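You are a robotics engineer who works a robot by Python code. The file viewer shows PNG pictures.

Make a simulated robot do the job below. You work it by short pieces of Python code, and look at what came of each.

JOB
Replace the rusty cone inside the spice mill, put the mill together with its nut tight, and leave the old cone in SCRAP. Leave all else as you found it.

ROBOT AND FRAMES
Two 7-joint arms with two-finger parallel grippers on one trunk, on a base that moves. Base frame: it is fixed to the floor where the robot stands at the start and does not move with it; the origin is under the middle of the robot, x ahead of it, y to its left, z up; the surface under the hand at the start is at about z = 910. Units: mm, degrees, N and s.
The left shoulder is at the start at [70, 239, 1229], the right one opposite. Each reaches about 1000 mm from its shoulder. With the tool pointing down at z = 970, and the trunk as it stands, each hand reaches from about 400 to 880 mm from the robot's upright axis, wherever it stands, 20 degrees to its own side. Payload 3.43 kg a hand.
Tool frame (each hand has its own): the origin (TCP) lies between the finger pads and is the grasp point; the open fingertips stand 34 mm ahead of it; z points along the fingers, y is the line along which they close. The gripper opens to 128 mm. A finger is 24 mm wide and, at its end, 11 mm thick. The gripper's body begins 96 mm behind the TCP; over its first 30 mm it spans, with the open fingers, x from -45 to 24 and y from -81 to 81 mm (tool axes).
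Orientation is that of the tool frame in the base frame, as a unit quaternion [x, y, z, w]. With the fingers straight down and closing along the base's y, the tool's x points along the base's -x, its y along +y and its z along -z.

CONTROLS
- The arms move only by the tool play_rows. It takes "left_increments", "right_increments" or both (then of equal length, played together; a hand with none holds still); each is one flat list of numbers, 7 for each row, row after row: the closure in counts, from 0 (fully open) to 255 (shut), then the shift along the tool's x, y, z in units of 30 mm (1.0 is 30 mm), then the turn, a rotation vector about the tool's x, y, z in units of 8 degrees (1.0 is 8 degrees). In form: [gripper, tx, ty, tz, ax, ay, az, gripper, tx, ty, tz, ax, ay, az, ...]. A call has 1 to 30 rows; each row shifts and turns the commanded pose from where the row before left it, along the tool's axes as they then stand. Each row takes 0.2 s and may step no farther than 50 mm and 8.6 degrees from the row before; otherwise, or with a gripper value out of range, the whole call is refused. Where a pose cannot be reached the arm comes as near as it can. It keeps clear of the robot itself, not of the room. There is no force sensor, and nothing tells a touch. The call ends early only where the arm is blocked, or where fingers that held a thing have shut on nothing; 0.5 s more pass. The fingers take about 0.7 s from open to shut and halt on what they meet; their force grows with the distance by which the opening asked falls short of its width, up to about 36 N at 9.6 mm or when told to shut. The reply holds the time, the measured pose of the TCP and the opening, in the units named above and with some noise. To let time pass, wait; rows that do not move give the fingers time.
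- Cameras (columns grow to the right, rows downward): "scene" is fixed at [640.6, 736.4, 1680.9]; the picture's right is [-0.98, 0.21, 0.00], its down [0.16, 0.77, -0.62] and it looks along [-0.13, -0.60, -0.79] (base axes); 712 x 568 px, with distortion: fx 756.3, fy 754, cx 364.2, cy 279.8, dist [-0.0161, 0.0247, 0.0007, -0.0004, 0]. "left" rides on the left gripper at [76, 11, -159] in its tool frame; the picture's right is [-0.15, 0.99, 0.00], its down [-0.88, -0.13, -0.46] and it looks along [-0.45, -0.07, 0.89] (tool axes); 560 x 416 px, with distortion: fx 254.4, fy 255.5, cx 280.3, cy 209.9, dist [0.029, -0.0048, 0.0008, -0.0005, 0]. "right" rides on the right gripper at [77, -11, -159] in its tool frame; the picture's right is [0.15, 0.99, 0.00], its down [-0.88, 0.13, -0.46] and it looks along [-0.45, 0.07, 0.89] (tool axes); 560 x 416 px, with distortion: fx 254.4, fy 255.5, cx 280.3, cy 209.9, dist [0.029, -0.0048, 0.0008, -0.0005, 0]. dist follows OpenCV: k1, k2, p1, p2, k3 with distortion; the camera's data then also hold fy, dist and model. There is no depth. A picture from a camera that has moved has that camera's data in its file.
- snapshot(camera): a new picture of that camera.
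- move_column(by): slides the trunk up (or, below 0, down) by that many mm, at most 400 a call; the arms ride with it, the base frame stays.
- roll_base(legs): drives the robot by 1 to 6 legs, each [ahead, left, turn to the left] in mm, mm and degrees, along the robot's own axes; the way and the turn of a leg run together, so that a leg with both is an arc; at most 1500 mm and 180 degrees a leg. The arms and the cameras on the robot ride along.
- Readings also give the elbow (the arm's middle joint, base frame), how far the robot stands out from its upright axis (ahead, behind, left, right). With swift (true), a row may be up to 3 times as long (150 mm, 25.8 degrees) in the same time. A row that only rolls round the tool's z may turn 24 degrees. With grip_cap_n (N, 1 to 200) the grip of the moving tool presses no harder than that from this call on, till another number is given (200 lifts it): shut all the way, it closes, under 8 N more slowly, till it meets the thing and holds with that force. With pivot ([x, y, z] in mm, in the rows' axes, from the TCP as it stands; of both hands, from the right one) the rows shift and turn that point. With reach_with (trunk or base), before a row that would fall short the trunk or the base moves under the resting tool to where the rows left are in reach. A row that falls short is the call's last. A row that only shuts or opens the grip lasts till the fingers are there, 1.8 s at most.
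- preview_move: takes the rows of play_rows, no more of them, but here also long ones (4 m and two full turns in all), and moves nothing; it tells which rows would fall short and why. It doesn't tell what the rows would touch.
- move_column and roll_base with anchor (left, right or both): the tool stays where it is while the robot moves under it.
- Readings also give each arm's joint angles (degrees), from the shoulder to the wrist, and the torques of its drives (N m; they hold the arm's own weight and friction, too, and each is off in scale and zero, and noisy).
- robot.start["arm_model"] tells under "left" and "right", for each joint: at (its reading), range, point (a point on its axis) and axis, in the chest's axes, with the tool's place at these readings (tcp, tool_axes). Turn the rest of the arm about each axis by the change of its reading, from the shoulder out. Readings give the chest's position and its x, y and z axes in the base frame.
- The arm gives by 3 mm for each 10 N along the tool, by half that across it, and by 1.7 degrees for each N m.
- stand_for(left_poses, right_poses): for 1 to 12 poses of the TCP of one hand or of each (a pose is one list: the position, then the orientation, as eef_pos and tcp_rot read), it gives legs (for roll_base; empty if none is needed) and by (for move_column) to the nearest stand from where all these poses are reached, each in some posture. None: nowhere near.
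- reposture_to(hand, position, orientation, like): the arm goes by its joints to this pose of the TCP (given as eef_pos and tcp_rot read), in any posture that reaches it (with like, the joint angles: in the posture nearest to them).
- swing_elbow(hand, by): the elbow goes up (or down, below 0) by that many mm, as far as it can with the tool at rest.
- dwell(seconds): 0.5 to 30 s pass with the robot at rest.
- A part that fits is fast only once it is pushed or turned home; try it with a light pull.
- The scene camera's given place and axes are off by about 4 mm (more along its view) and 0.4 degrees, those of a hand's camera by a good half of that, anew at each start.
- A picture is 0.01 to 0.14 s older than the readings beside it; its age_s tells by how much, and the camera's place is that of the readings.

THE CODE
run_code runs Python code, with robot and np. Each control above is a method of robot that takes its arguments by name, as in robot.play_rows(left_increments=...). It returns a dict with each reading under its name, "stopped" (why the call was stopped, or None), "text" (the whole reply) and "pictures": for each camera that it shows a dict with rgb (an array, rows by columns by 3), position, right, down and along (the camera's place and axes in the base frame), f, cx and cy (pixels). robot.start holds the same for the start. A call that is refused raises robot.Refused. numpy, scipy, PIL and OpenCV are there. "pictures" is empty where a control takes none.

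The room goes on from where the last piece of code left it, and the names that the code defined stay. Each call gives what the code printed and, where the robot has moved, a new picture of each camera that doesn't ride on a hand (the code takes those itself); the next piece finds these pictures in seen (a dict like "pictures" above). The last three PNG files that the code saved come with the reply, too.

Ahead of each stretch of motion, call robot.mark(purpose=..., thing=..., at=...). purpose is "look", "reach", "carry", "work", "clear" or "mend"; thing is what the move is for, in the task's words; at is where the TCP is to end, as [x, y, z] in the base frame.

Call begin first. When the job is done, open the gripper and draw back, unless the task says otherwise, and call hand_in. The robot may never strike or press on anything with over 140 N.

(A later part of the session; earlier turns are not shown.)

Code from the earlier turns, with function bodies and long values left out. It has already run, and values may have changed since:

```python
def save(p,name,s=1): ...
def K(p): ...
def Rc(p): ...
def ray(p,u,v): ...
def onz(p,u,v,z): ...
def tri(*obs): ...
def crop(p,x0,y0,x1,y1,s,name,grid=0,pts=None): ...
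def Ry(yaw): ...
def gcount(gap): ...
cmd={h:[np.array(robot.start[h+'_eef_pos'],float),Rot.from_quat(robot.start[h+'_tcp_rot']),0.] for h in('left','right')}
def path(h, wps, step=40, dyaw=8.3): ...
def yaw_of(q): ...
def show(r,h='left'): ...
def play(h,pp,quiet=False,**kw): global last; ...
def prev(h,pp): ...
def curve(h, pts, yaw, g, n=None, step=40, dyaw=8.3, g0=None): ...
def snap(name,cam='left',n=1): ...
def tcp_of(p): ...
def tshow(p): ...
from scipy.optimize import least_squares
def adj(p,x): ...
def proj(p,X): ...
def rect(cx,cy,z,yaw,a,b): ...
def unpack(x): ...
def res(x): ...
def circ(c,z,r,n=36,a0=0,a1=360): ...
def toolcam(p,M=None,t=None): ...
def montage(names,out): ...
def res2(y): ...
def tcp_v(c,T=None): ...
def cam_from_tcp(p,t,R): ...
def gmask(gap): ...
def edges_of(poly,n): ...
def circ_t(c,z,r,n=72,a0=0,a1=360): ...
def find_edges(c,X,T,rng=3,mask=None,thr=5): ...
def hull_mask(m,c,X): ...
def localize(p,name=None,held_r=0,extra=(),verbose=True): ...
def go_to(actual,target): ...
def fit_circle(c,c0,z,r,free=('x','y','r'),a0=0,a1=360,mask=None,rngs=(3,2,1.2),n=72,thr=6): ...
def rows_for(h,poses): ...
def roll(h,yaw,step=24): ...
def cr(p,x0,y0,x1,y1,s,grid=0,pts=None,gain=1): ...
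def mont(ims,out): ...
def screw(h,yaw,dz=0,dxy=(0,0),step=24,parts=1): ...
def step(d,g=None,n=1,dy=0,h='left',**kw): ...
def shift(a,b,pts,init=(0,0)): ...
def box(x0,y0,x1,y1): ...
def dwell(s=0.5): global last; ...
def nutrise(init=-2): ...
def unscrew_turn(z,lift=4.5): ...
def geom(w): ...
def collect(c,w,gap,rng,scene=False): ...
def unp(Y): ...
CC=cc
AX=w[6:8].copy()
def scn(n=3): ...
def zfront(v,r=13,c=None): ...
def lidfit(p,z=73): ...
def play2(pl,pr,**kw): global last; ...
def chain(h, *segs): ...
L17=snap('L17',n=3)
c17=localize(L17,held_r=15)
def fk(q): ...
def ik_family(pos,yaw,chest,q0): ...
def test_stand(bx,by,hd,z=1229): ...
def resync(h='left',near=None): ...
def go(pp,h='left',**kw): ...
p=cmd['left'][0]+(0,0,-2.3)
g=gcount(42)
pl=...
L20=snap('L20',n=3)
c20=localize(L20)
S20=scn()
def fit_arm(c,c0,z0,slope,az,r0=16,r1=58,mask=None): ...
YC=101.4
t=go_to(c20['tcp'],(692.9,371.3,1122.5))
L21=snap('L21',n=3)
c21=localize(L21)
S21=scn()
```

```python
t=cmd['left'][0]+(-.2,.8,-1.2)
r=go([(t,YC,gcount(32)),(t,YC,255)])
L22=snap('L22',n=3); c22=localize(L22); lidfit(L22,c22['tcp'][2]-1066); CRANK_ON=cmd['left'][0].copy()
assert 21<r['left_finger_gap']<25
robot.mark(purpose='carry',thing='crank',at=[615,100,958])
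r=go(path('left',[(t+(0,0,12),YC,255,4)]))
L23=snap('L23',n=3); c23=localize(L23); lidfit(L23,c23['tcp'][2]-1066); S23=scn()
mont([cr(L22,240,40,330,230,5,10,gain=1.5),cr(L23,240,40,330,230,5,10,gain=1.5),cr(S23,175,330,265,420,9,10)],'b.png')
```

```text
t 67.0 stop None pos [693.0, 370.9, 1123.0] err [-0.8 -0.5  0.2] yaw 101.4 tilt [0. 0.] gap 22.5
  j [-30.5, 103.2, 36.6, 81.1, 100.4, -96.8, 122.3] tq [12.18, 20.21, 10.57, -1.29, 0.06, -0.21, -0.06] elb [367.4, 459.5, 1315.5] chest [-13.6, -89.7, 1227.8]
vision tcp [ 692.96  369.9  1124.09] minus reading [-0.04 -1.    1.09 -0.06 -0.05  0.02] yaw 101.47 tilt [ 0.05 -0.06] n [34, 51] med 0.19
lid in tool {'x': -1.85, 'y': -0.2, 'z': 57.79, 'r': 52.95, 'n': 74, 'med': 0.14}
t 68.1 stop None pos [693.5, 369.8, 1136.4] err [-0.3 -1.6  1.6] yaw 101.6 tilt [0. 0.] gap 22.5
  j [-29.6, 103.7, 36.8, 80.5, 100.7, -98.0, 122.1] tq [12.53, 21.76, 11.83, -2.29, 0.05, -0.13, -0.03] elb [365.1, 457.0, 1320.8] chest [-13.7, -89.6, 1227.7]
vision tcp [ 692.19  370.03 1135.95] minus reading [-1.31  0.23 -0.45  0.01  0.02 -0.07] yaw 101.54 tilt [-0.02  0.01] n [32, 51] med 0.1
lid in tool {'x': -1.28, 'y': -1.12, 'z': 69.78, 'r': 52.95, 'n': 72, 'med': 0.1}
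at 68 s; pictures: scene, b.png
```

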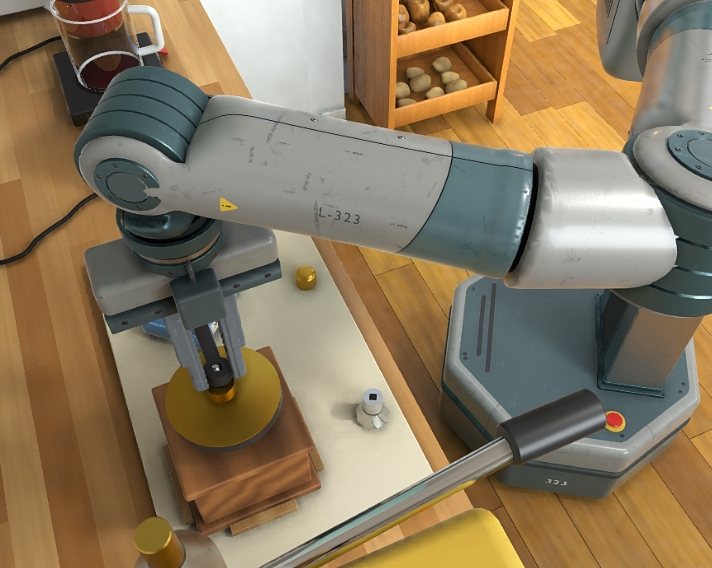

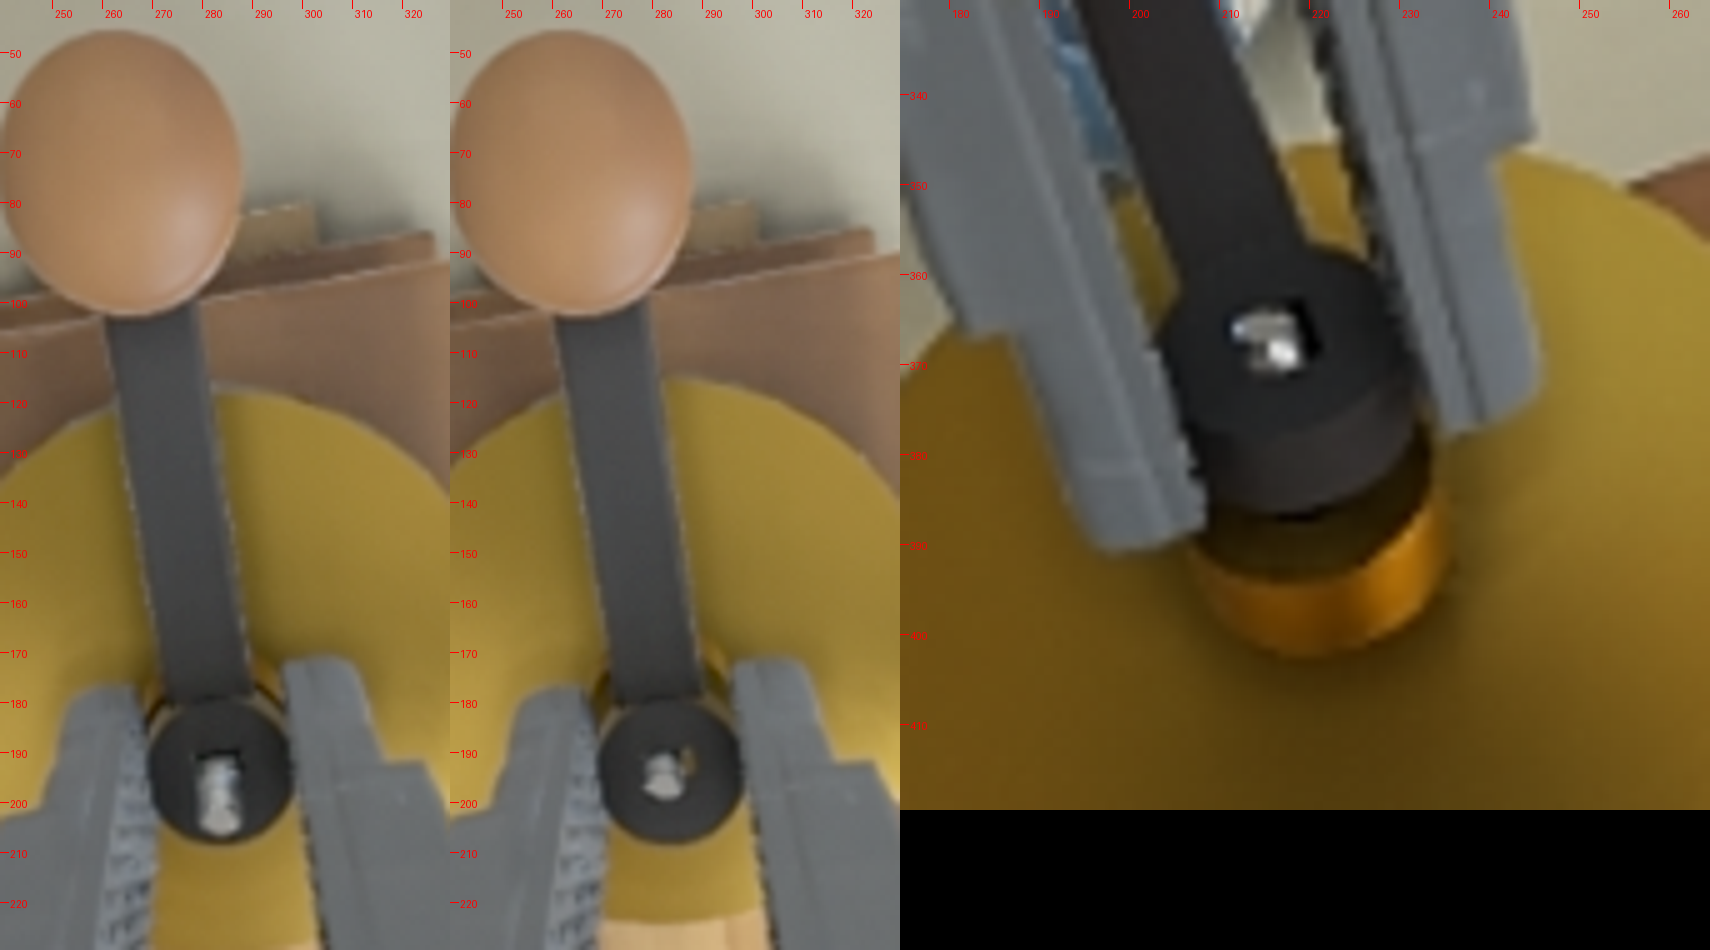

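```python
CP=np.array([620,104.]); p=cmd['left'][0].copy()
pl=chain('left',lambda:path('left',[(p+(.5,0,8),YC,255),(p+(.5,0,22),YC,255)]),
 lambda:curve('left',[p+(0,0,65),(640,300,1200),(615,120,1170),(*CP,1080),(*CP,985)],96,255,step=36),
 lambda:path('left',[((*CP,970),96,255),((*CP,963),96,255),((*CP,959),96,255)]))
r=go(pl)
L24=snap('L24',n=3); c24=localize(L24,held_r=15); S24=scn()
mont([cr(L24,220,30,350,230,5,10,gain=1.5),cr(S24,230,190,330,300,9,10)],'b.png')
mont([cr(S24,190,345,250,410,14,10,gain=1.3)],'a.png')
```

```text
t 71.9 stop None pos [618.2, 104.0, 961.7] err [-1.8  0.   2.7] yaw 96.2 tilt [-0.06 -0.41] gap 22.4
  j [-50.3, 122.4, 30.2, 113.7, 100.3, -59.8, 160.5] tq [15.49, 10.59, 9.62, -2.63, -0.16, 0.32, -0.04] elb [457.9, 358.3, 1363.6] chest [-12.7, -91.8, 1227.6]
vision tcp [617.4  103.22 961.01] minus reading [-0.8  -0.78 -0.69 -0.01  0.05 -0.03] yaw 96.14 tilt [-0.11 -0.42] n [0, 54] med 0.09
at 72 s; pictures: scene, b.png, a.png
```

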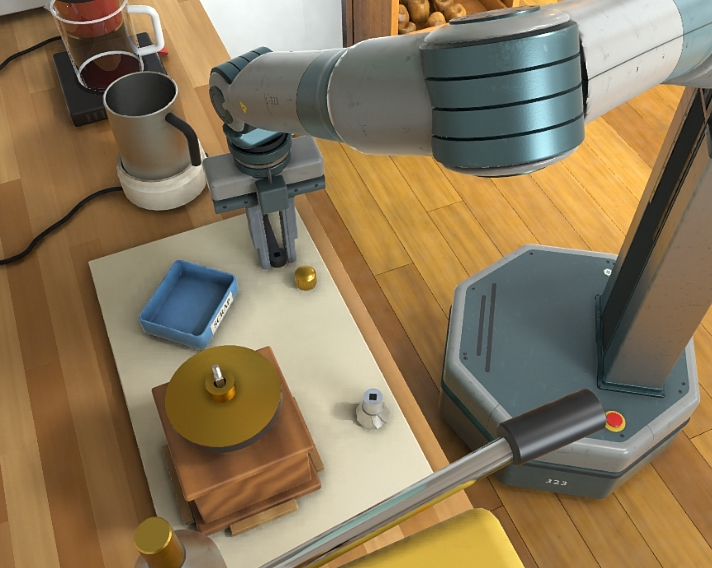

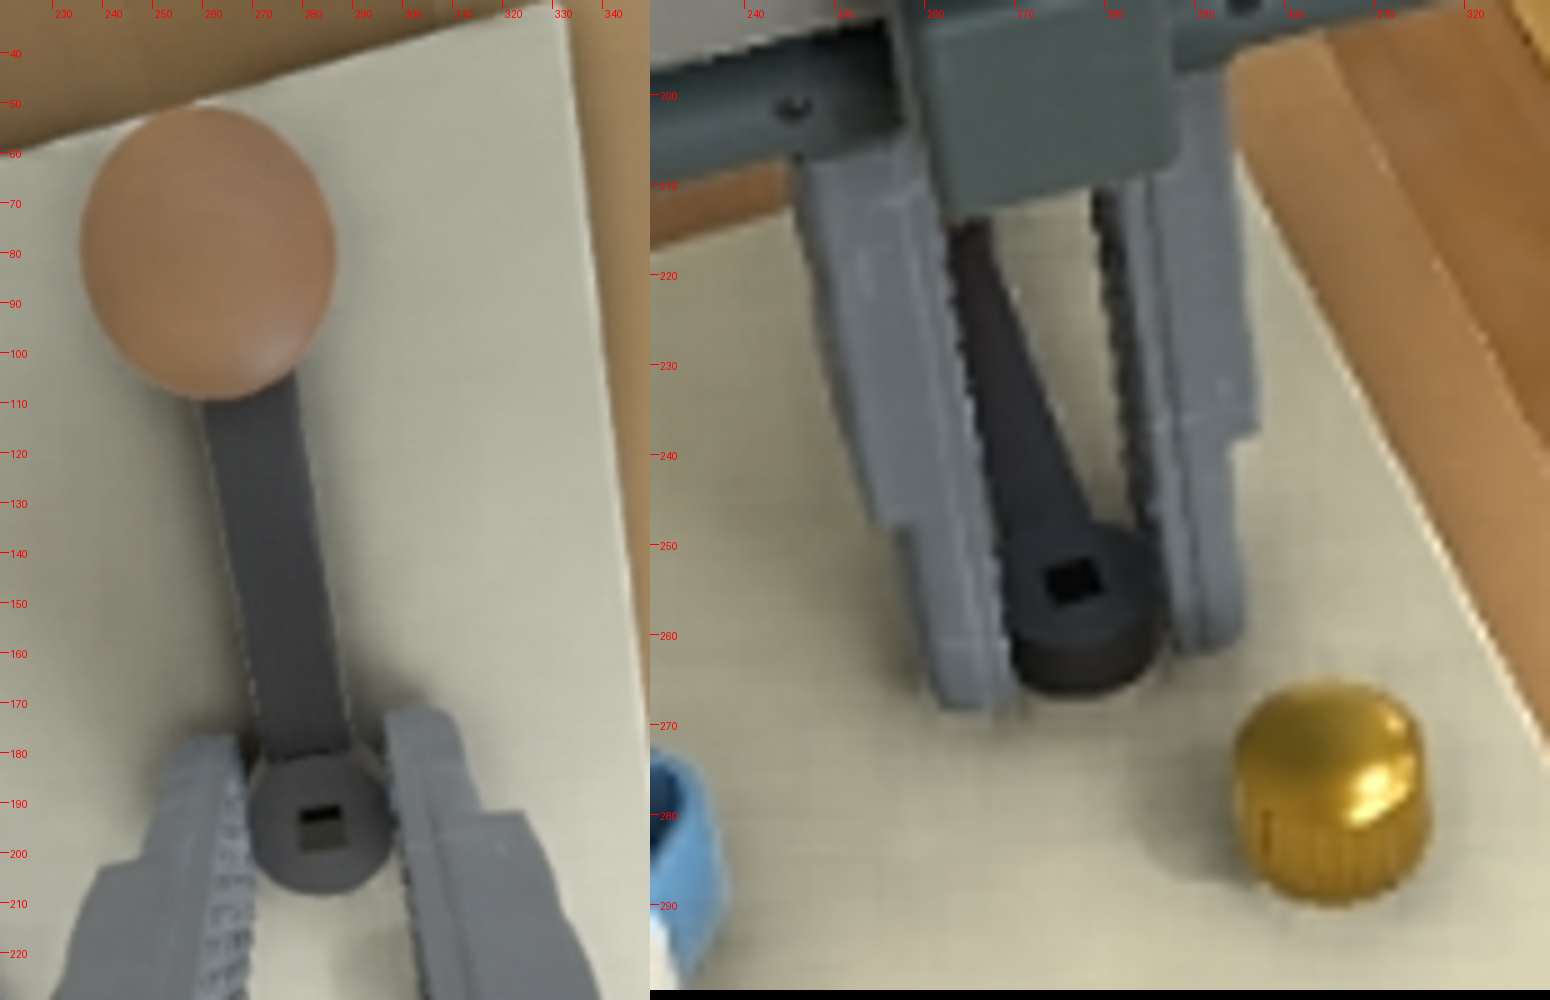

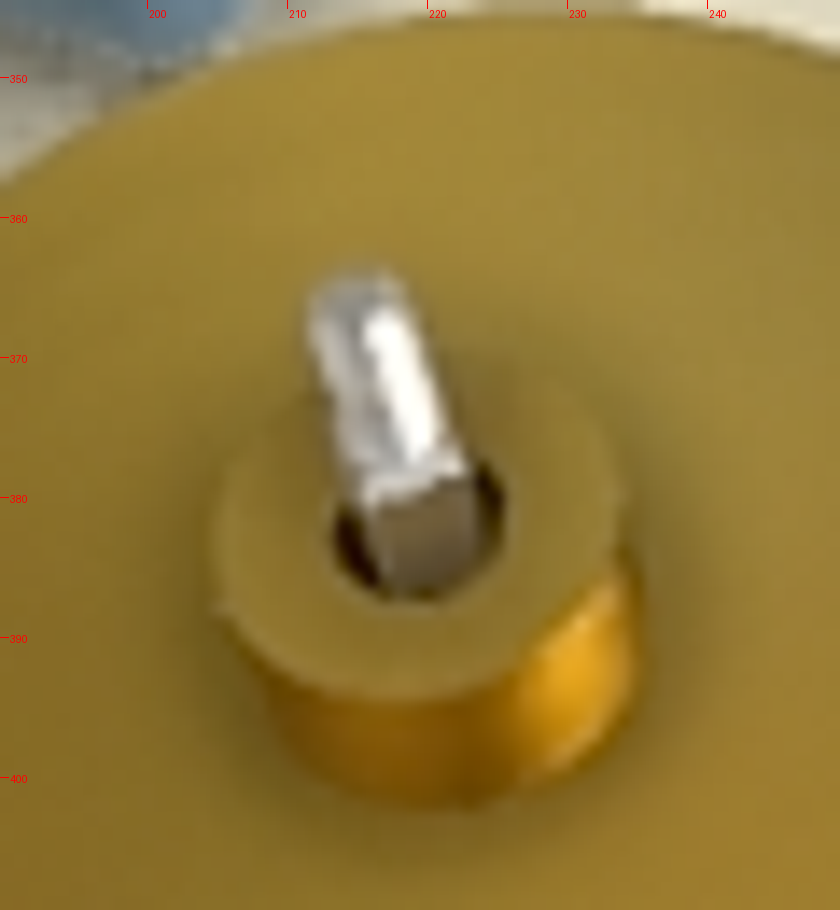

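```python
p=cmd['left'][0]+(0,0,-1); g=gcount(38)
r=go([(p,96,255),(p,96,g)])
CRANK_PARK=(p.copy(),96); Lcp=snap('Lcp',n=3)
robot.mark(purpose='reach',thing='lid',at=[693,372,1108])
t=np.array([693.8,371.8,1109.]); g=gcount(40)
pl=chain('left',lambda:path('left',[(p+(0,0,30),96,g)]),lambda:curve('left',[(620,110,1140),(650,300,1200),(*t[:2],1215),(*t[:2],1145)],96,g,step=42),
 lambda:path('left',[(t+(0,0,17),96,g),(t+(0,0,5),96,g),(t,96,g)]))
r=go(pl)
L25=snap('L25',n=3); c25=localize(L25); lidfit(L25,c25['tcp'][2]-1066); S25=scn()
mont([cr(L25,200,100,370,260,5,10,gain=1.5),cr(S25,150,190,330,420,4,10)],'b.png')
```

```text
t 72.6 stop None pos [618.2, 102.4, 960.8] err [-1.8 -1.6  2.8] yaw 96.0 tilt [-0.09  0.08] gap 37.8
  j [-50.5, 122.8, 30.1, 113.7, 100.1, -59.7, 160.8] tq [14.85, 9.53, 8.77, -2.28, 0.04, 0.23, -0.12] elb [460.7, 356.8, 1363.7] chest [-12.9, -91.9, 1227.6]
t 76.0 stop None pos [693.1, 371.7, 1109.4] err [-0.7 -0.1  0.4] yaw 96.0 tilt [-0.16 -0.01] gap 40.5
  j [-24.9, 104.7, 26.1, 81.9, 103.1, -92.1, 116.5] tq [12.92, 22.58, 11.43, -2.35, -0.02, -0.01, -0.06] elb [363.2, 459.1, 1328.3] chest [-11.9, -90.1, 1228.6]
vision tcp [ 692.    370.85 1109.74] minus reading [-1.1  -0.85  0.34 -0.04 -0.04  0.07] yaw 96.07 tilt [-0.12 -0.05] n [37, 37] med 0.11
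lid in tool {'x': -0.73, 'y': -1.28, 'z': 43.94, 'r': 52.95, 'n': 81, 'med': 0.16}
at 76 s; pictures: scene, b.png
```

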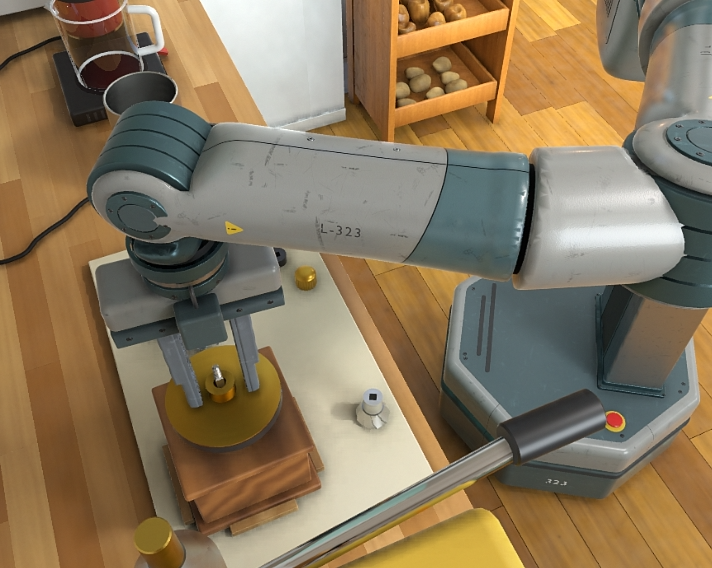

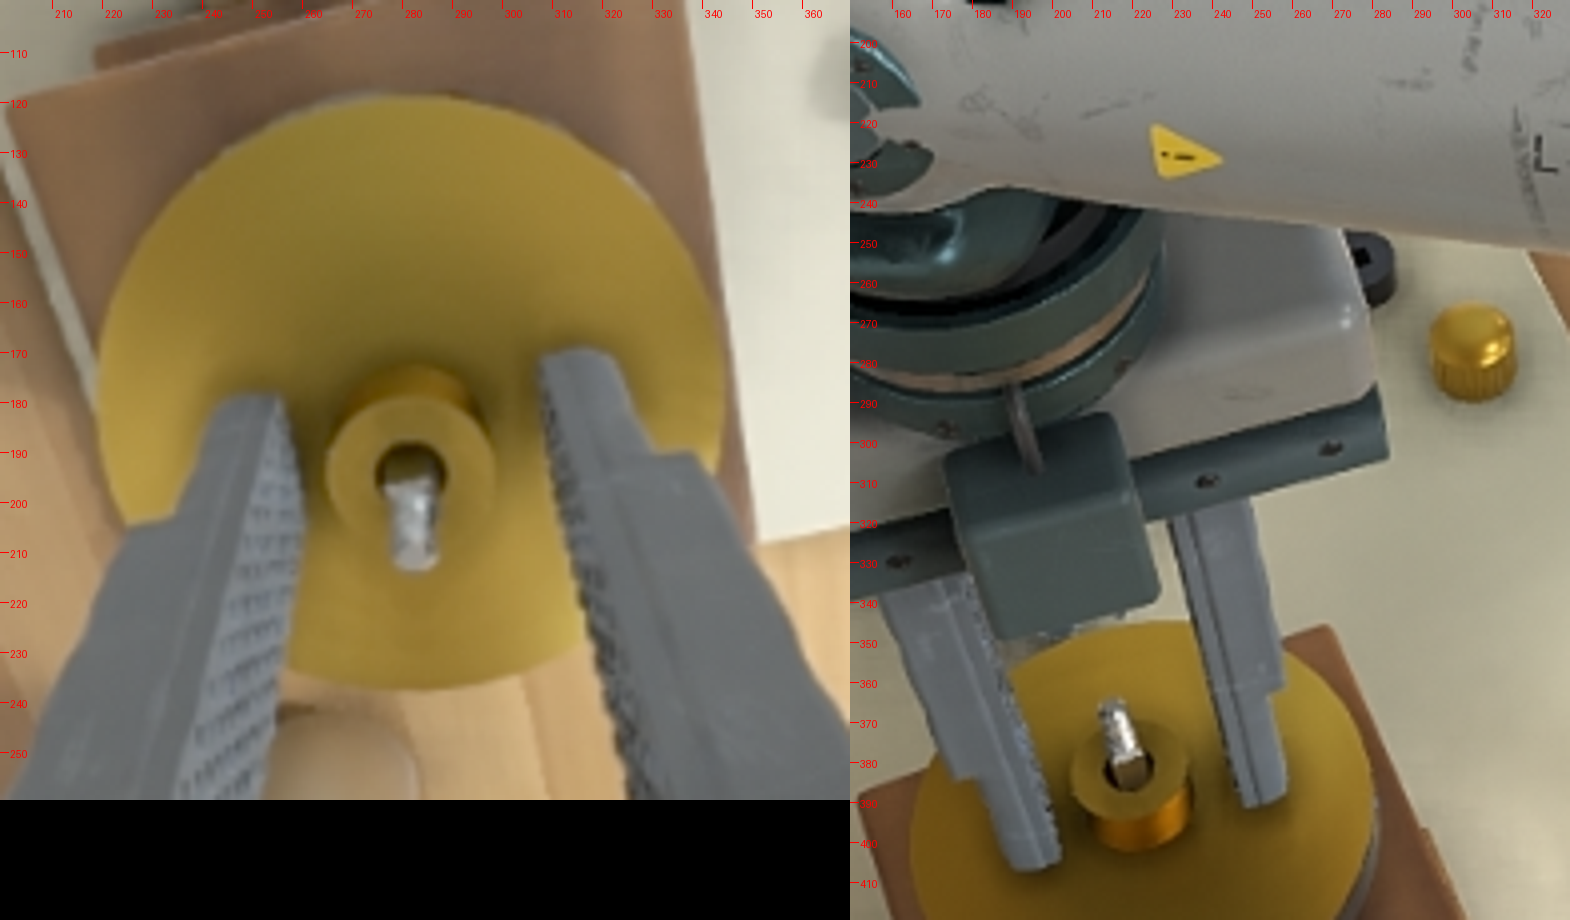

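```python
t=cmd['left'][0]+(1.2,.8,-.7)
r=go([(t,96,gcount(34)),(t,96,255)])
L26=snap('L26',n=3); c26=localize(L26); lidfit(L26,c26['tcp'][2]-1066); LID_ON=cmd['left'][0].copy()
assert 23<r['left_finger_gap']<27
robot.mark(purpose='carry',thing='lid',at=[602,230,972])
r=go(path('left',[(t+(0,0,10),96,255,5),(t+(0,0,70),96,255,12)]))
L27=snap('L27',n=3); c27=localize(L27,held_r=56); lidfit(L27,44); S27=scn()
mont([cr(L27,200,100,370,260,5,10,gain=1.5),cr(S27,130,270,330,480,5,10,gain=1.3)],'b.png')
```

```text
t 76.7 stop None pos [693.9, 371.7, 1109.3] err [-1.1 -0.9  1. ] yaw 96.0 tilt [0. 0.] gap 25.1
  j [-25.4, 105.0, 26.1, 81.4, 103.4, -91.9, 116.1] tq [11.77, 22.94, 11.93, -2.97, 0.0, 0.04, -0.07] elb [363.9, 454.5, 1332.1] chest [-12.3, -90.2, 1228.6]
vision tcp [ 692.86  371.18 1109.63] minus reading [-1.04 -0.52  0.33 -0.06  0.04  0.06] yaw 96.06 tilt [-0.04 -0.06] n [36, 40] med 0.19
lid in tool {'x': -0.74, 'y': 0.06, 'z': 43.35, 'r': 52.95, 'n': 71, 'med': 0.09}
t 78.7 stop None pos [695.1, 372.3, 1178.1] err [ 0.1 -0.3 -0.2] yaw 96.0 tilt [-0.09  0.08] gap 25.1
  j [-21.9, 109.3, 27.2, 77.1, 106.6, -97.7, 114.3] tq [12.1, 22.94, 12.44, -2.84, 0.16, -0.08, -0.12] elb [365.4, 446.7, 1364.4] chest [-11.9, -90.1, 1228.6]
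vision tcp [ 693.09  371.26 1178.44] minus reading [-2.01 -1.04  0.34 -0.09  0.06  0.05] yaw 96.05 tilt [-0.14 -0.02] n [33, 47] med 0.1
lid in tool {'x': -0.63, 'y': 0.04, 'z': 43.44, 'r': 52.95, 'n': 84, 'med': 0.19}
at 79 s; pictures: scene, b.png
```

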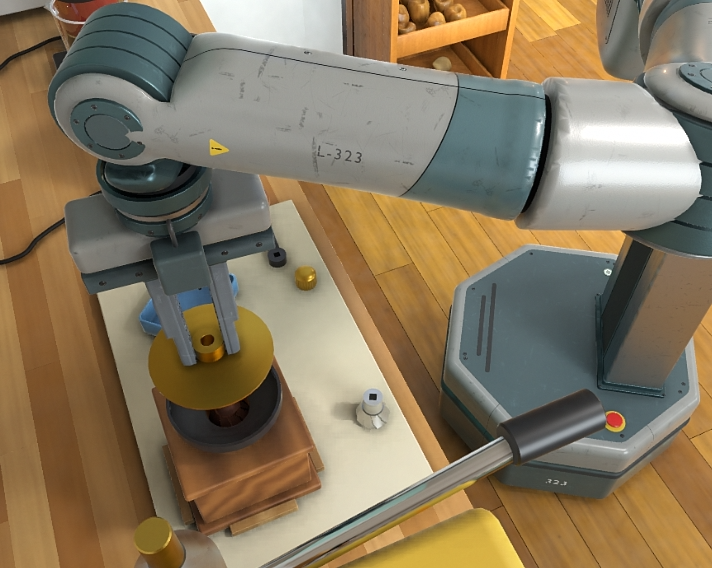

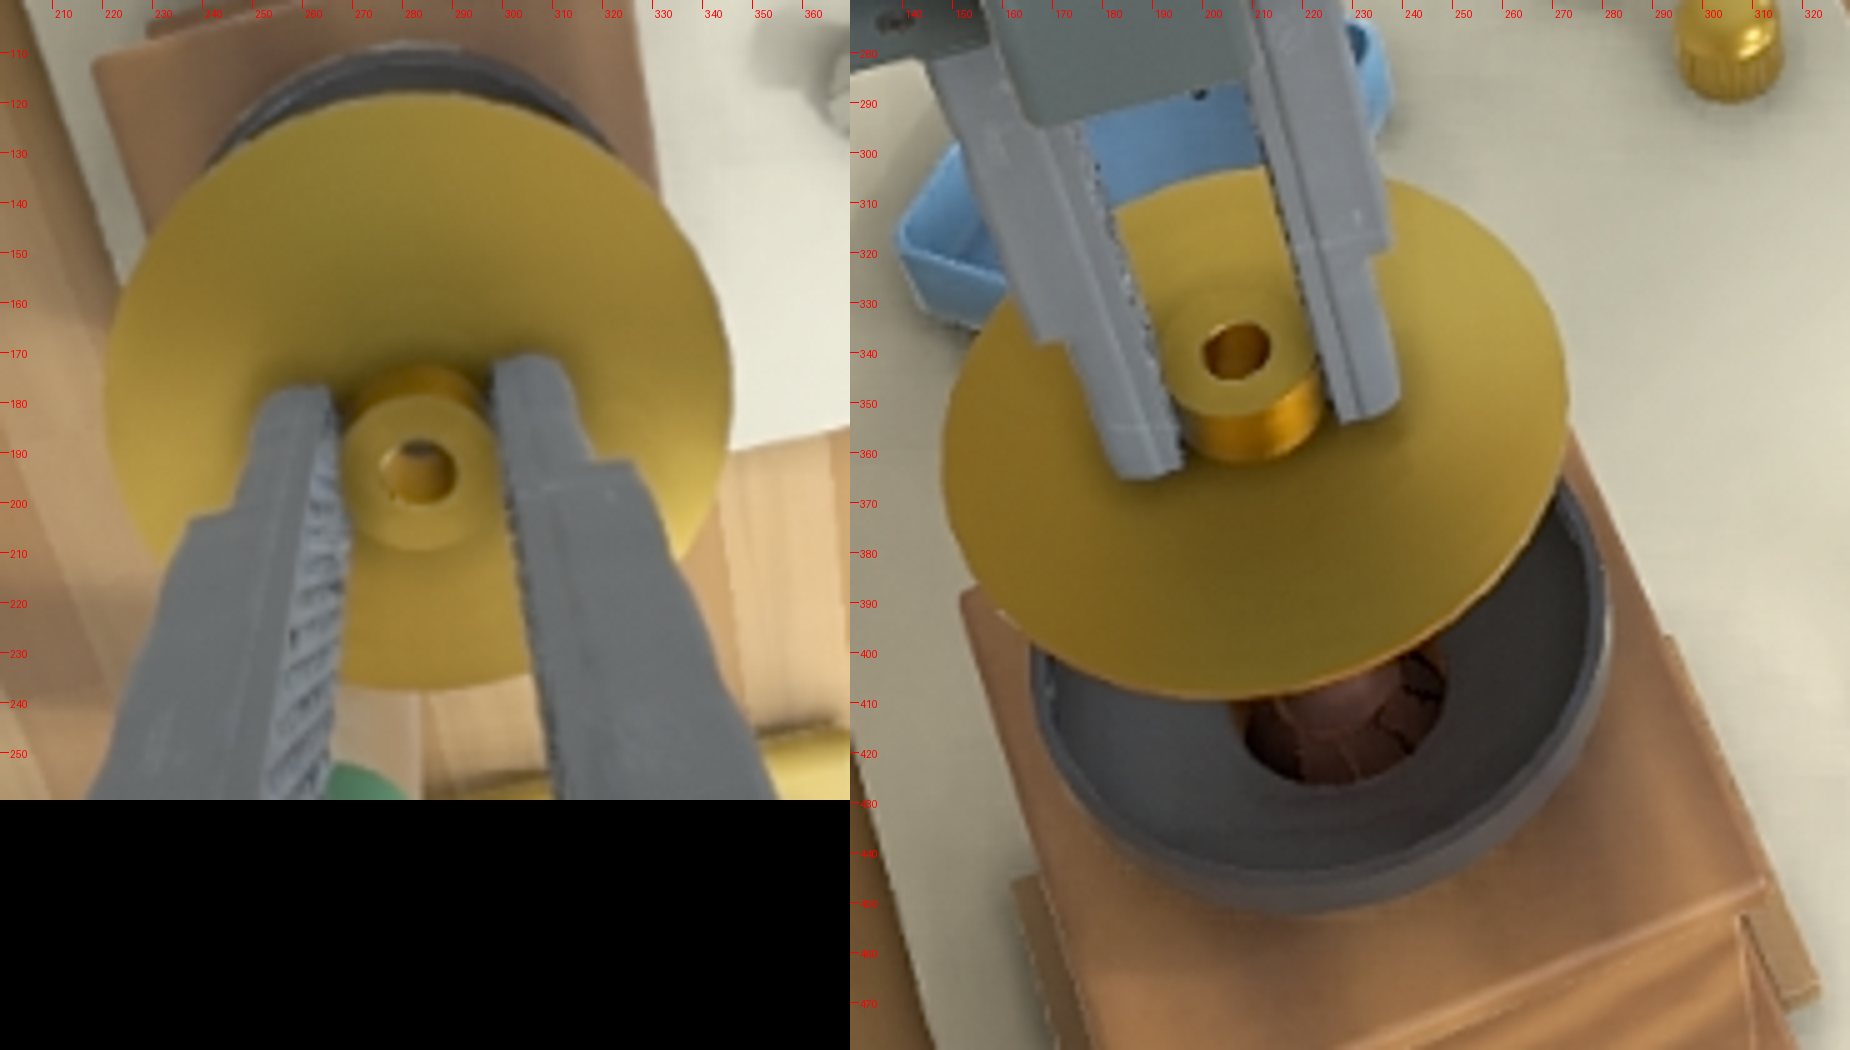

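```python
LP=np.array([601,232.]); p=cmd['left'][0].copy()
pl=chain('left',lambda:curve('left',[p+(-15,-20,25),(605,240,1200),(*LP,1150),(*LP,1090),(*LP,995)],90,255,step=34),
 lambda:path('left',[((*LP,979),90,255),((*LP,972),90,255),((*LP,968),90,255)]))
print([p.round() for p,_,_ in pl])
r=go(pl)
L28=snap('L28',n=3); c28=localize(L28,held_r=56); lidfit(L28,44); S28=scn()
mont([cr(L28,200,100,370,260,4,10,gain=1.5),cr(S28,230,260,360,390,8,10)],'b.png')
mont([cr(S28,155,335,295,465,9,10,gain=1.8)],'a.png')
```

```text
[array([ 678.,  348., 1189.]), array([ 660.,  322., 1191.]), array([ 642.,  295., 1186.]), array([ 626.,  271., 1173.]), array([ 613.,  251., 1151.]), array([ 606.,  239., 1123.]), array([ 602.,  234., 1091.]), array([ 601.,  232., 1059.]), array([ 601.,  232., 1027.]), array([601., 232., 995.]), array([601., 232., 979.]), array([601., 232., 972.]), array([601., 232., 968.])]
t 81.7 stop None pos [600.8, 230.1, 975.4] err [-0.2 -1.9  7.4] yaw 90.5 tilt [0.16 0.16] gap 25.1
  j [-32.7, 102.5, 20.9, 113.9, 94.5, -74.5, 141.1] tq [6.07, 14.88, 7.15, -0.39, 0.36, 1.06, -0.07] elb [367.5, 462.2, 1300.8] chest [-14.6, -90.7, 1227.8]
vision tcp [600.17 229.98 975.49] minus reading [-0.63 -0.12  0.09  0.01  0.01 -0.06] yaw 90.43 tilt [0.15 0.18] n [0, 26] med 0.11
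lid in tool {'x': -0.72, 'y': 0.1, 'z': 43.69, 'r': 52.95, 'n': 84, 'med': 0.1}
at 82 s; pictures: scene, b.png, a.png
```

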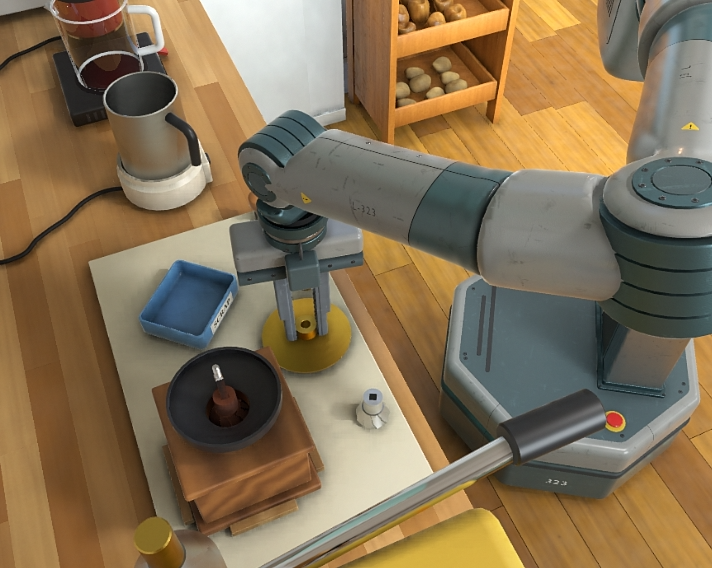

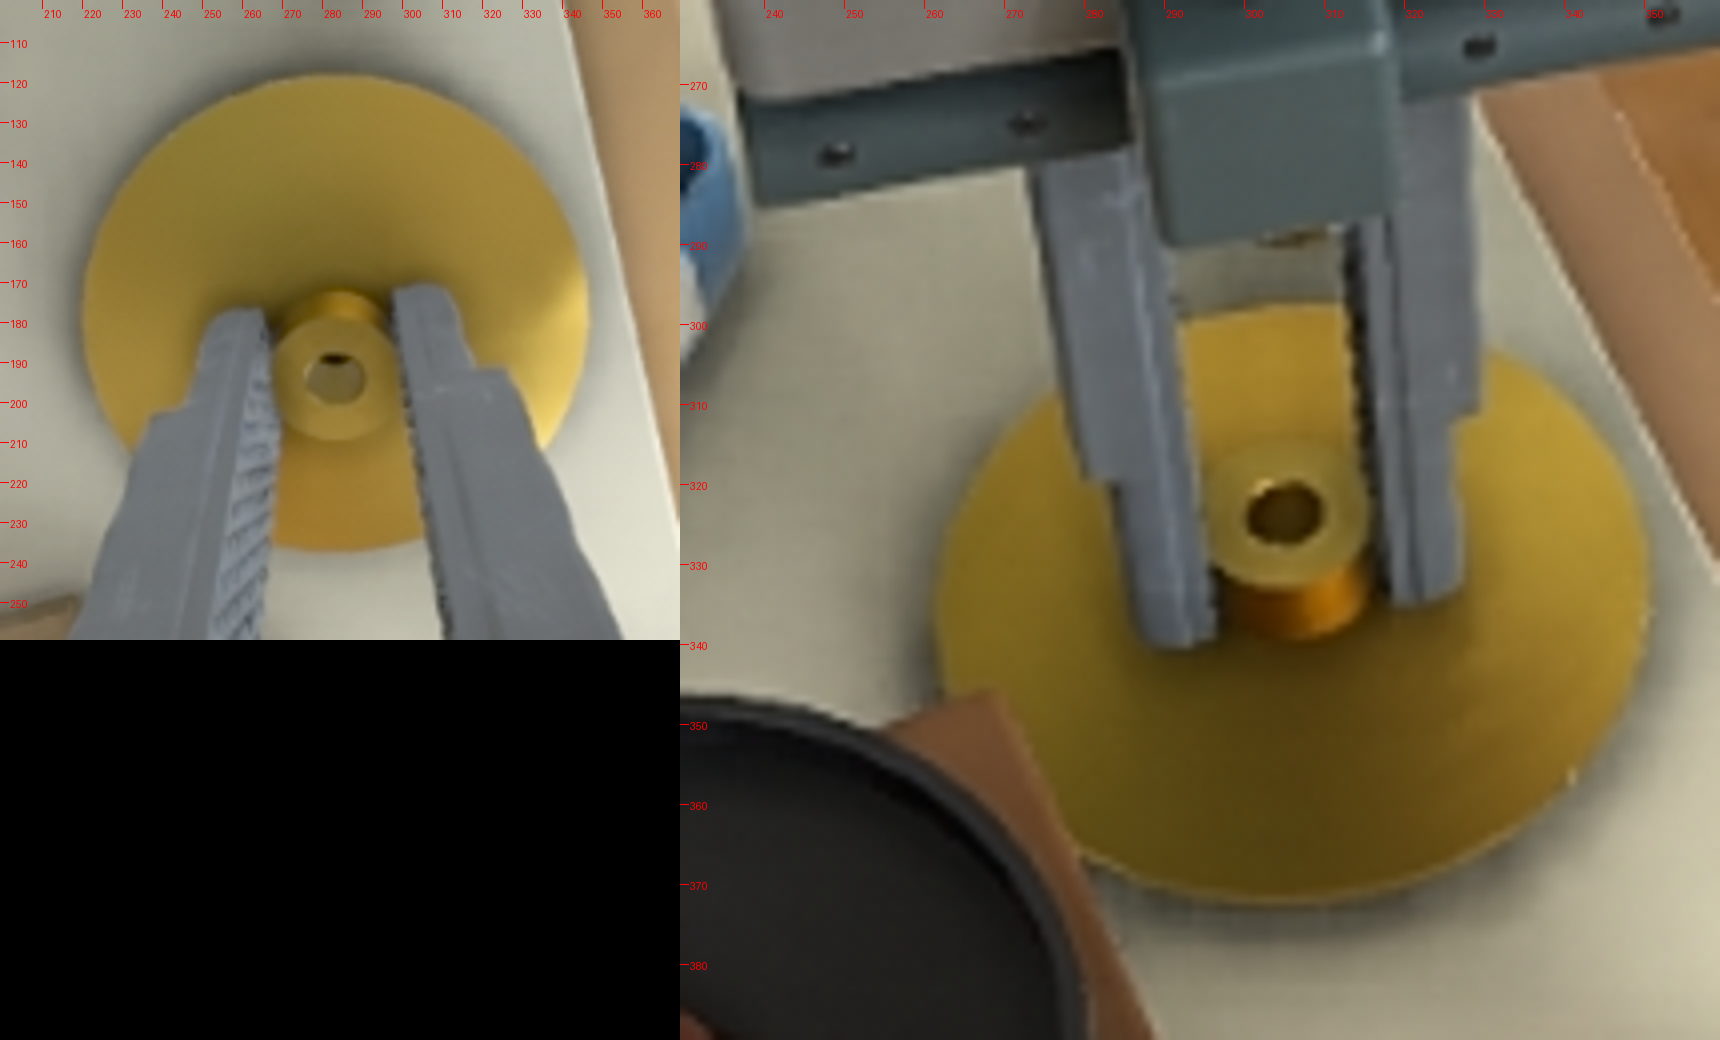

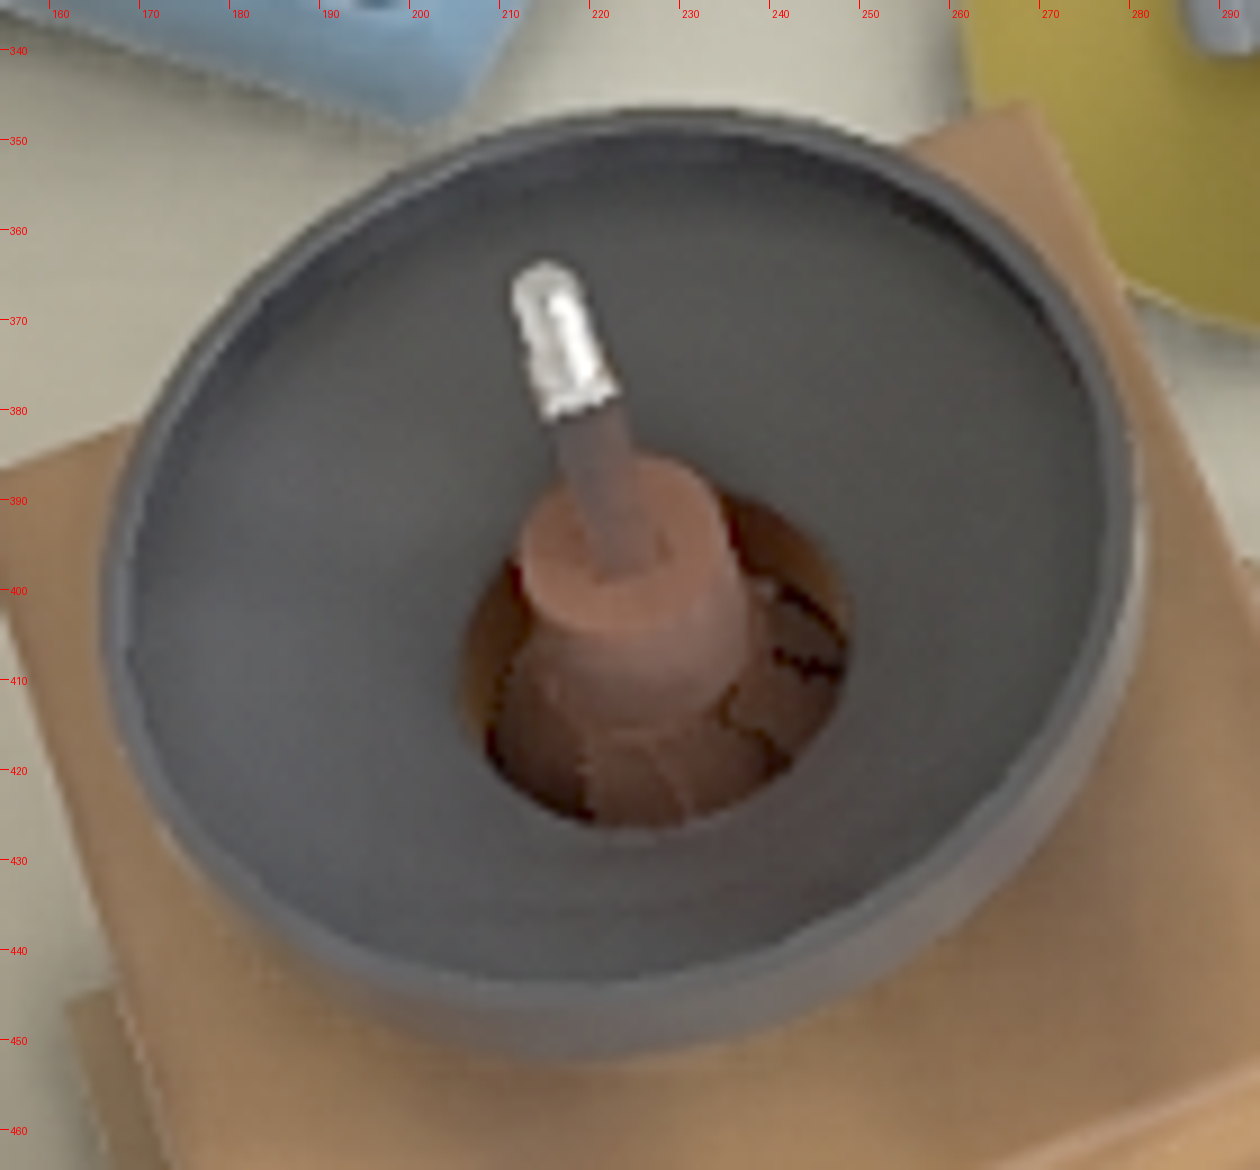

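```python
print('cone top',fit_circle(S28,AX,1062,10.5,free=('z','r'),a0=-40,a1=60)[0],'throat',fit_circle(S28,AX,1038,21,free=('x','z','r'),a0=-40,a1=220,thr=3)[0],'rim',fit_circle(S28,AX,1064,53,free=('x','y','r'),a0=190,a1=370)[0])
p=cmd['left'][0]+(0,0,4.5); g=gcount(40)
r=go([(p,90,255),(p,90,255),(p,90,g)])
LID_PARK=(p.copy(),90); Llp=snap('Llp',n=3); lidfit(Llp,44)
robot.mark(purpose='reach',thing='rusty cone',at=[693,372,1082])
t=np.array([694.8,372.6,1150.]); YO=71.5; g2=gcount(33)
pl=chain('left',lambda:path('left',[(p+(0,0,30),90,g)]),lambda:curve('left',[(601,232,1130),(640,310,1215),(*t[:2],1200),t],YO,g2,step=40))
print([p.round() for p,_,_ in pl])
r=go(pl)
L29=snap('L29',n=3); c29=localize(L29); S29=scn()
mont([cr(L29,215,95,350,230,8,10,gain=1.8),cr(S29,150,300,300,470,5,10,gain=1.5)],'b.png')
```

```text
cone top {'x': 693.08, 'y': 371.68, 'z': 1062.3, 'r': 10.43, 'n': 72, 'med': 0.1} throat {'x': 692.91, 'y': 371.68, 'z': 1039.43, 'r': 20.54, 'n': 65, 'med': 0.1} rim {'x': 693.02, 'y': 371.52, 'z': 1064.0, 'r': 52.91, 'n': 72, 'med': 0.09}
t 82.7 stop None pos [601.8, 230.8, 973.6] err [ 0.8 -1.2  1.1] yaw 90.2 tilt [ 0.   -0.32] gap 40.1
  j [-32.4, 102.1, 20.8, 113.7, 94.7, -74.5, 140.6] tq [9.87, 16.1, 9.65, -0.51, 0.26, 0.12, 0.04] elb [365.8, 460.8, 1299.3] chest [-13.7, -90.0, 1227.8]
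lid in tool {'x': -0.88, 'y': 0.57, 'z': 41.2, 'r': 52.95, 'n': 85, 'med': 0.12}
[array([ 601.,  232., 1002.]), array([ 602.,  235., 1040.]), array([ 607.,  243., 1077.]), array([ 614.,  256., 1112.]), array([ 626.,  275., 1143.]), array([ 641.,  299., 1168.]), array([ 661.,  328., 1184.]), array([ 683.,  358., 1181.]), array([ 695.,  373., 1150.])]
t 85.7 stop None pos [691.7, 371.3, 1149.4] err [-3.1 -1.3 -0.6] yaw 71.9 tilt [-0.28 -0.2 ] gap 34.0
  j [-23.2, 106.9, 27.4, 79.4, 104.8, -96.0, 91.1] tq [11.72, 23.14, 11.79, -2.39, 0.15, 0.1, -0.09] elb [362.8, 450.3, 1346.2] chest [-14.2, -89.7, 1227.2]
vision tcp [ 691.54  371.66 1149.48] minus reading [-0.16  0.36  0.08  0.05 -0.07 -0.02] yaw 71.84 tilt [-0.2  -0.15] n [42, 56] med 0.11
at 86 s; pictures: scene, b.png
```

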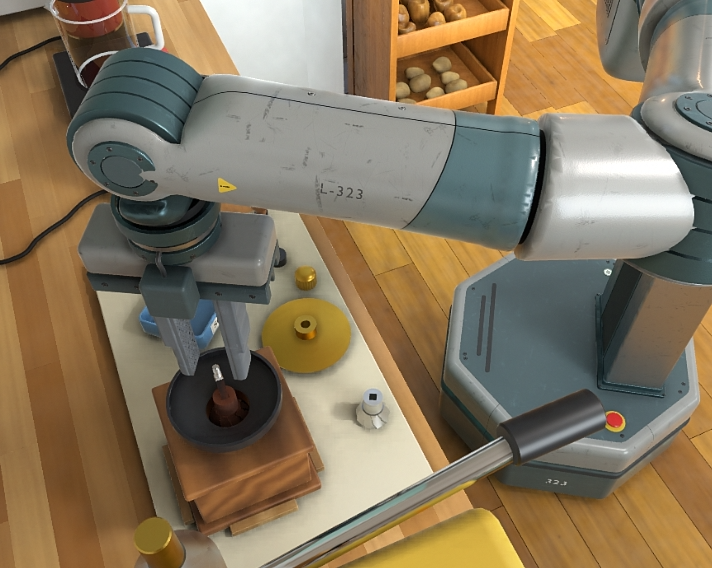

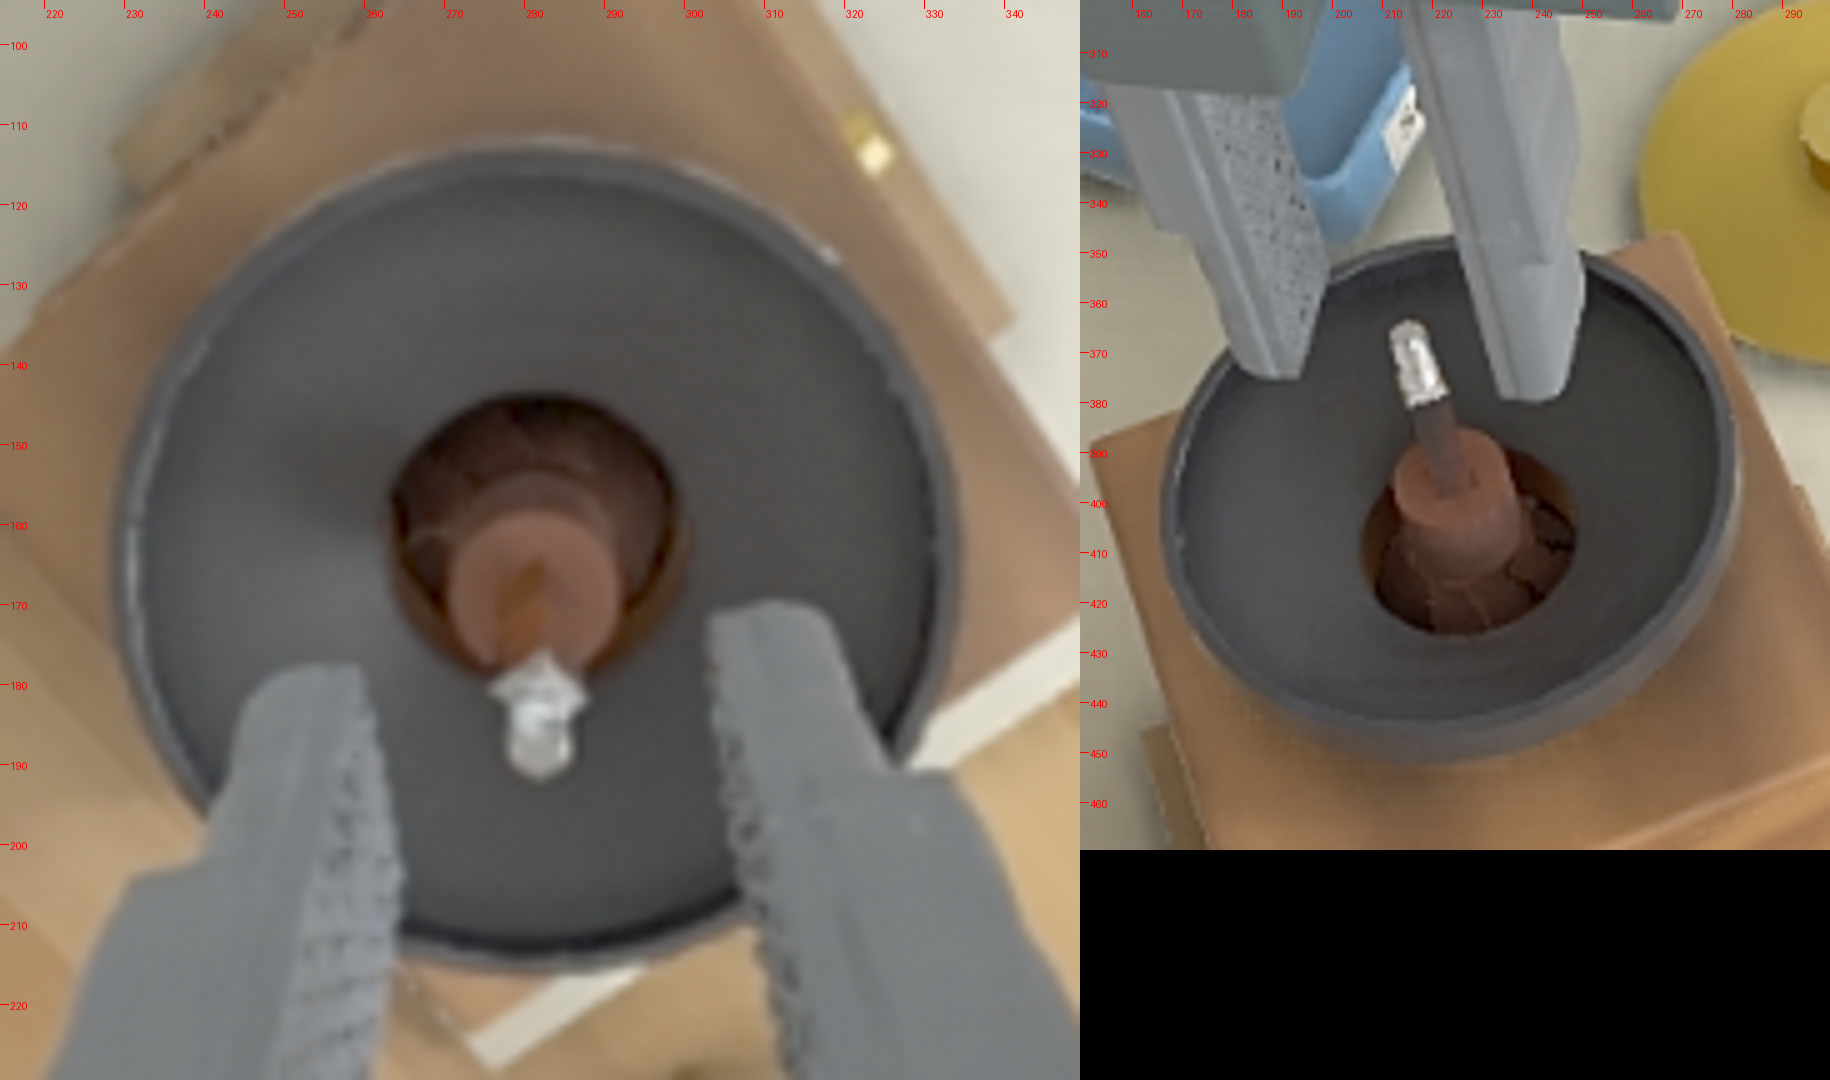

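```python
print('old cone',fit_circle(c29,AX,1062.3,10.4,a0=120,a1=380,thr=3)[0])
t=go_to(c29['tcp'],(693.1,371.6,1083))
r=go(path('left',[(t+(0,0,42),YO,g2),(t+(0,0,18),YO,g2),(t+(0,0,5),YO,g2),(t,YO,g2)]))
L30=snap('L30',n=3); c30=localize(L30); S30=scn()
print('old cone',fit_circle(c30,AX,1062.3,10.4,a0=120,a1=380,thr=3)[0])
mont([cr(L30,215,115,350,250,7,10,gain=1.8),cr(S30,150,320,300,470,6,10,gain=1.5)],'b.png')
```

```text
old cone {'x': 692.87, 'y': 371.69, 'z': 1062.3, 'r': 10.62, 'n': 72, 'med': 0.1}
t 87.4 stop None pos [695.7, 372.5, 1083.0] err [-0.7 -0.  -0.5] yaw 71.9 tilt [-0.12 -0.23] gap 34.0
  j [-27.2, 104.1, 25.3, 82.2, 102.8, -89.1, 92.0] tq [12.64, 22.44, 11.74, -2.2, 0.05, -0.04, -0.08] elb [365.8, 459.3, 1320.3] chest [-14.1, -89.7, 1227.2]
vision tcp [ 694.36  372.32 1083.53] minus reading [-1.34 -0.18  0.53  0.05  0.06 -0.05] yaw 71.81 tilt [-0.17 -0.18] n [44, 44] med 0.1
old cone {'x': 692.88, 'y': 371.84, 'z': 1062.3, 'r': 10.58, 'n': 65, 'med': 0.1}
at 87 s; pictures: scene, b.png
```

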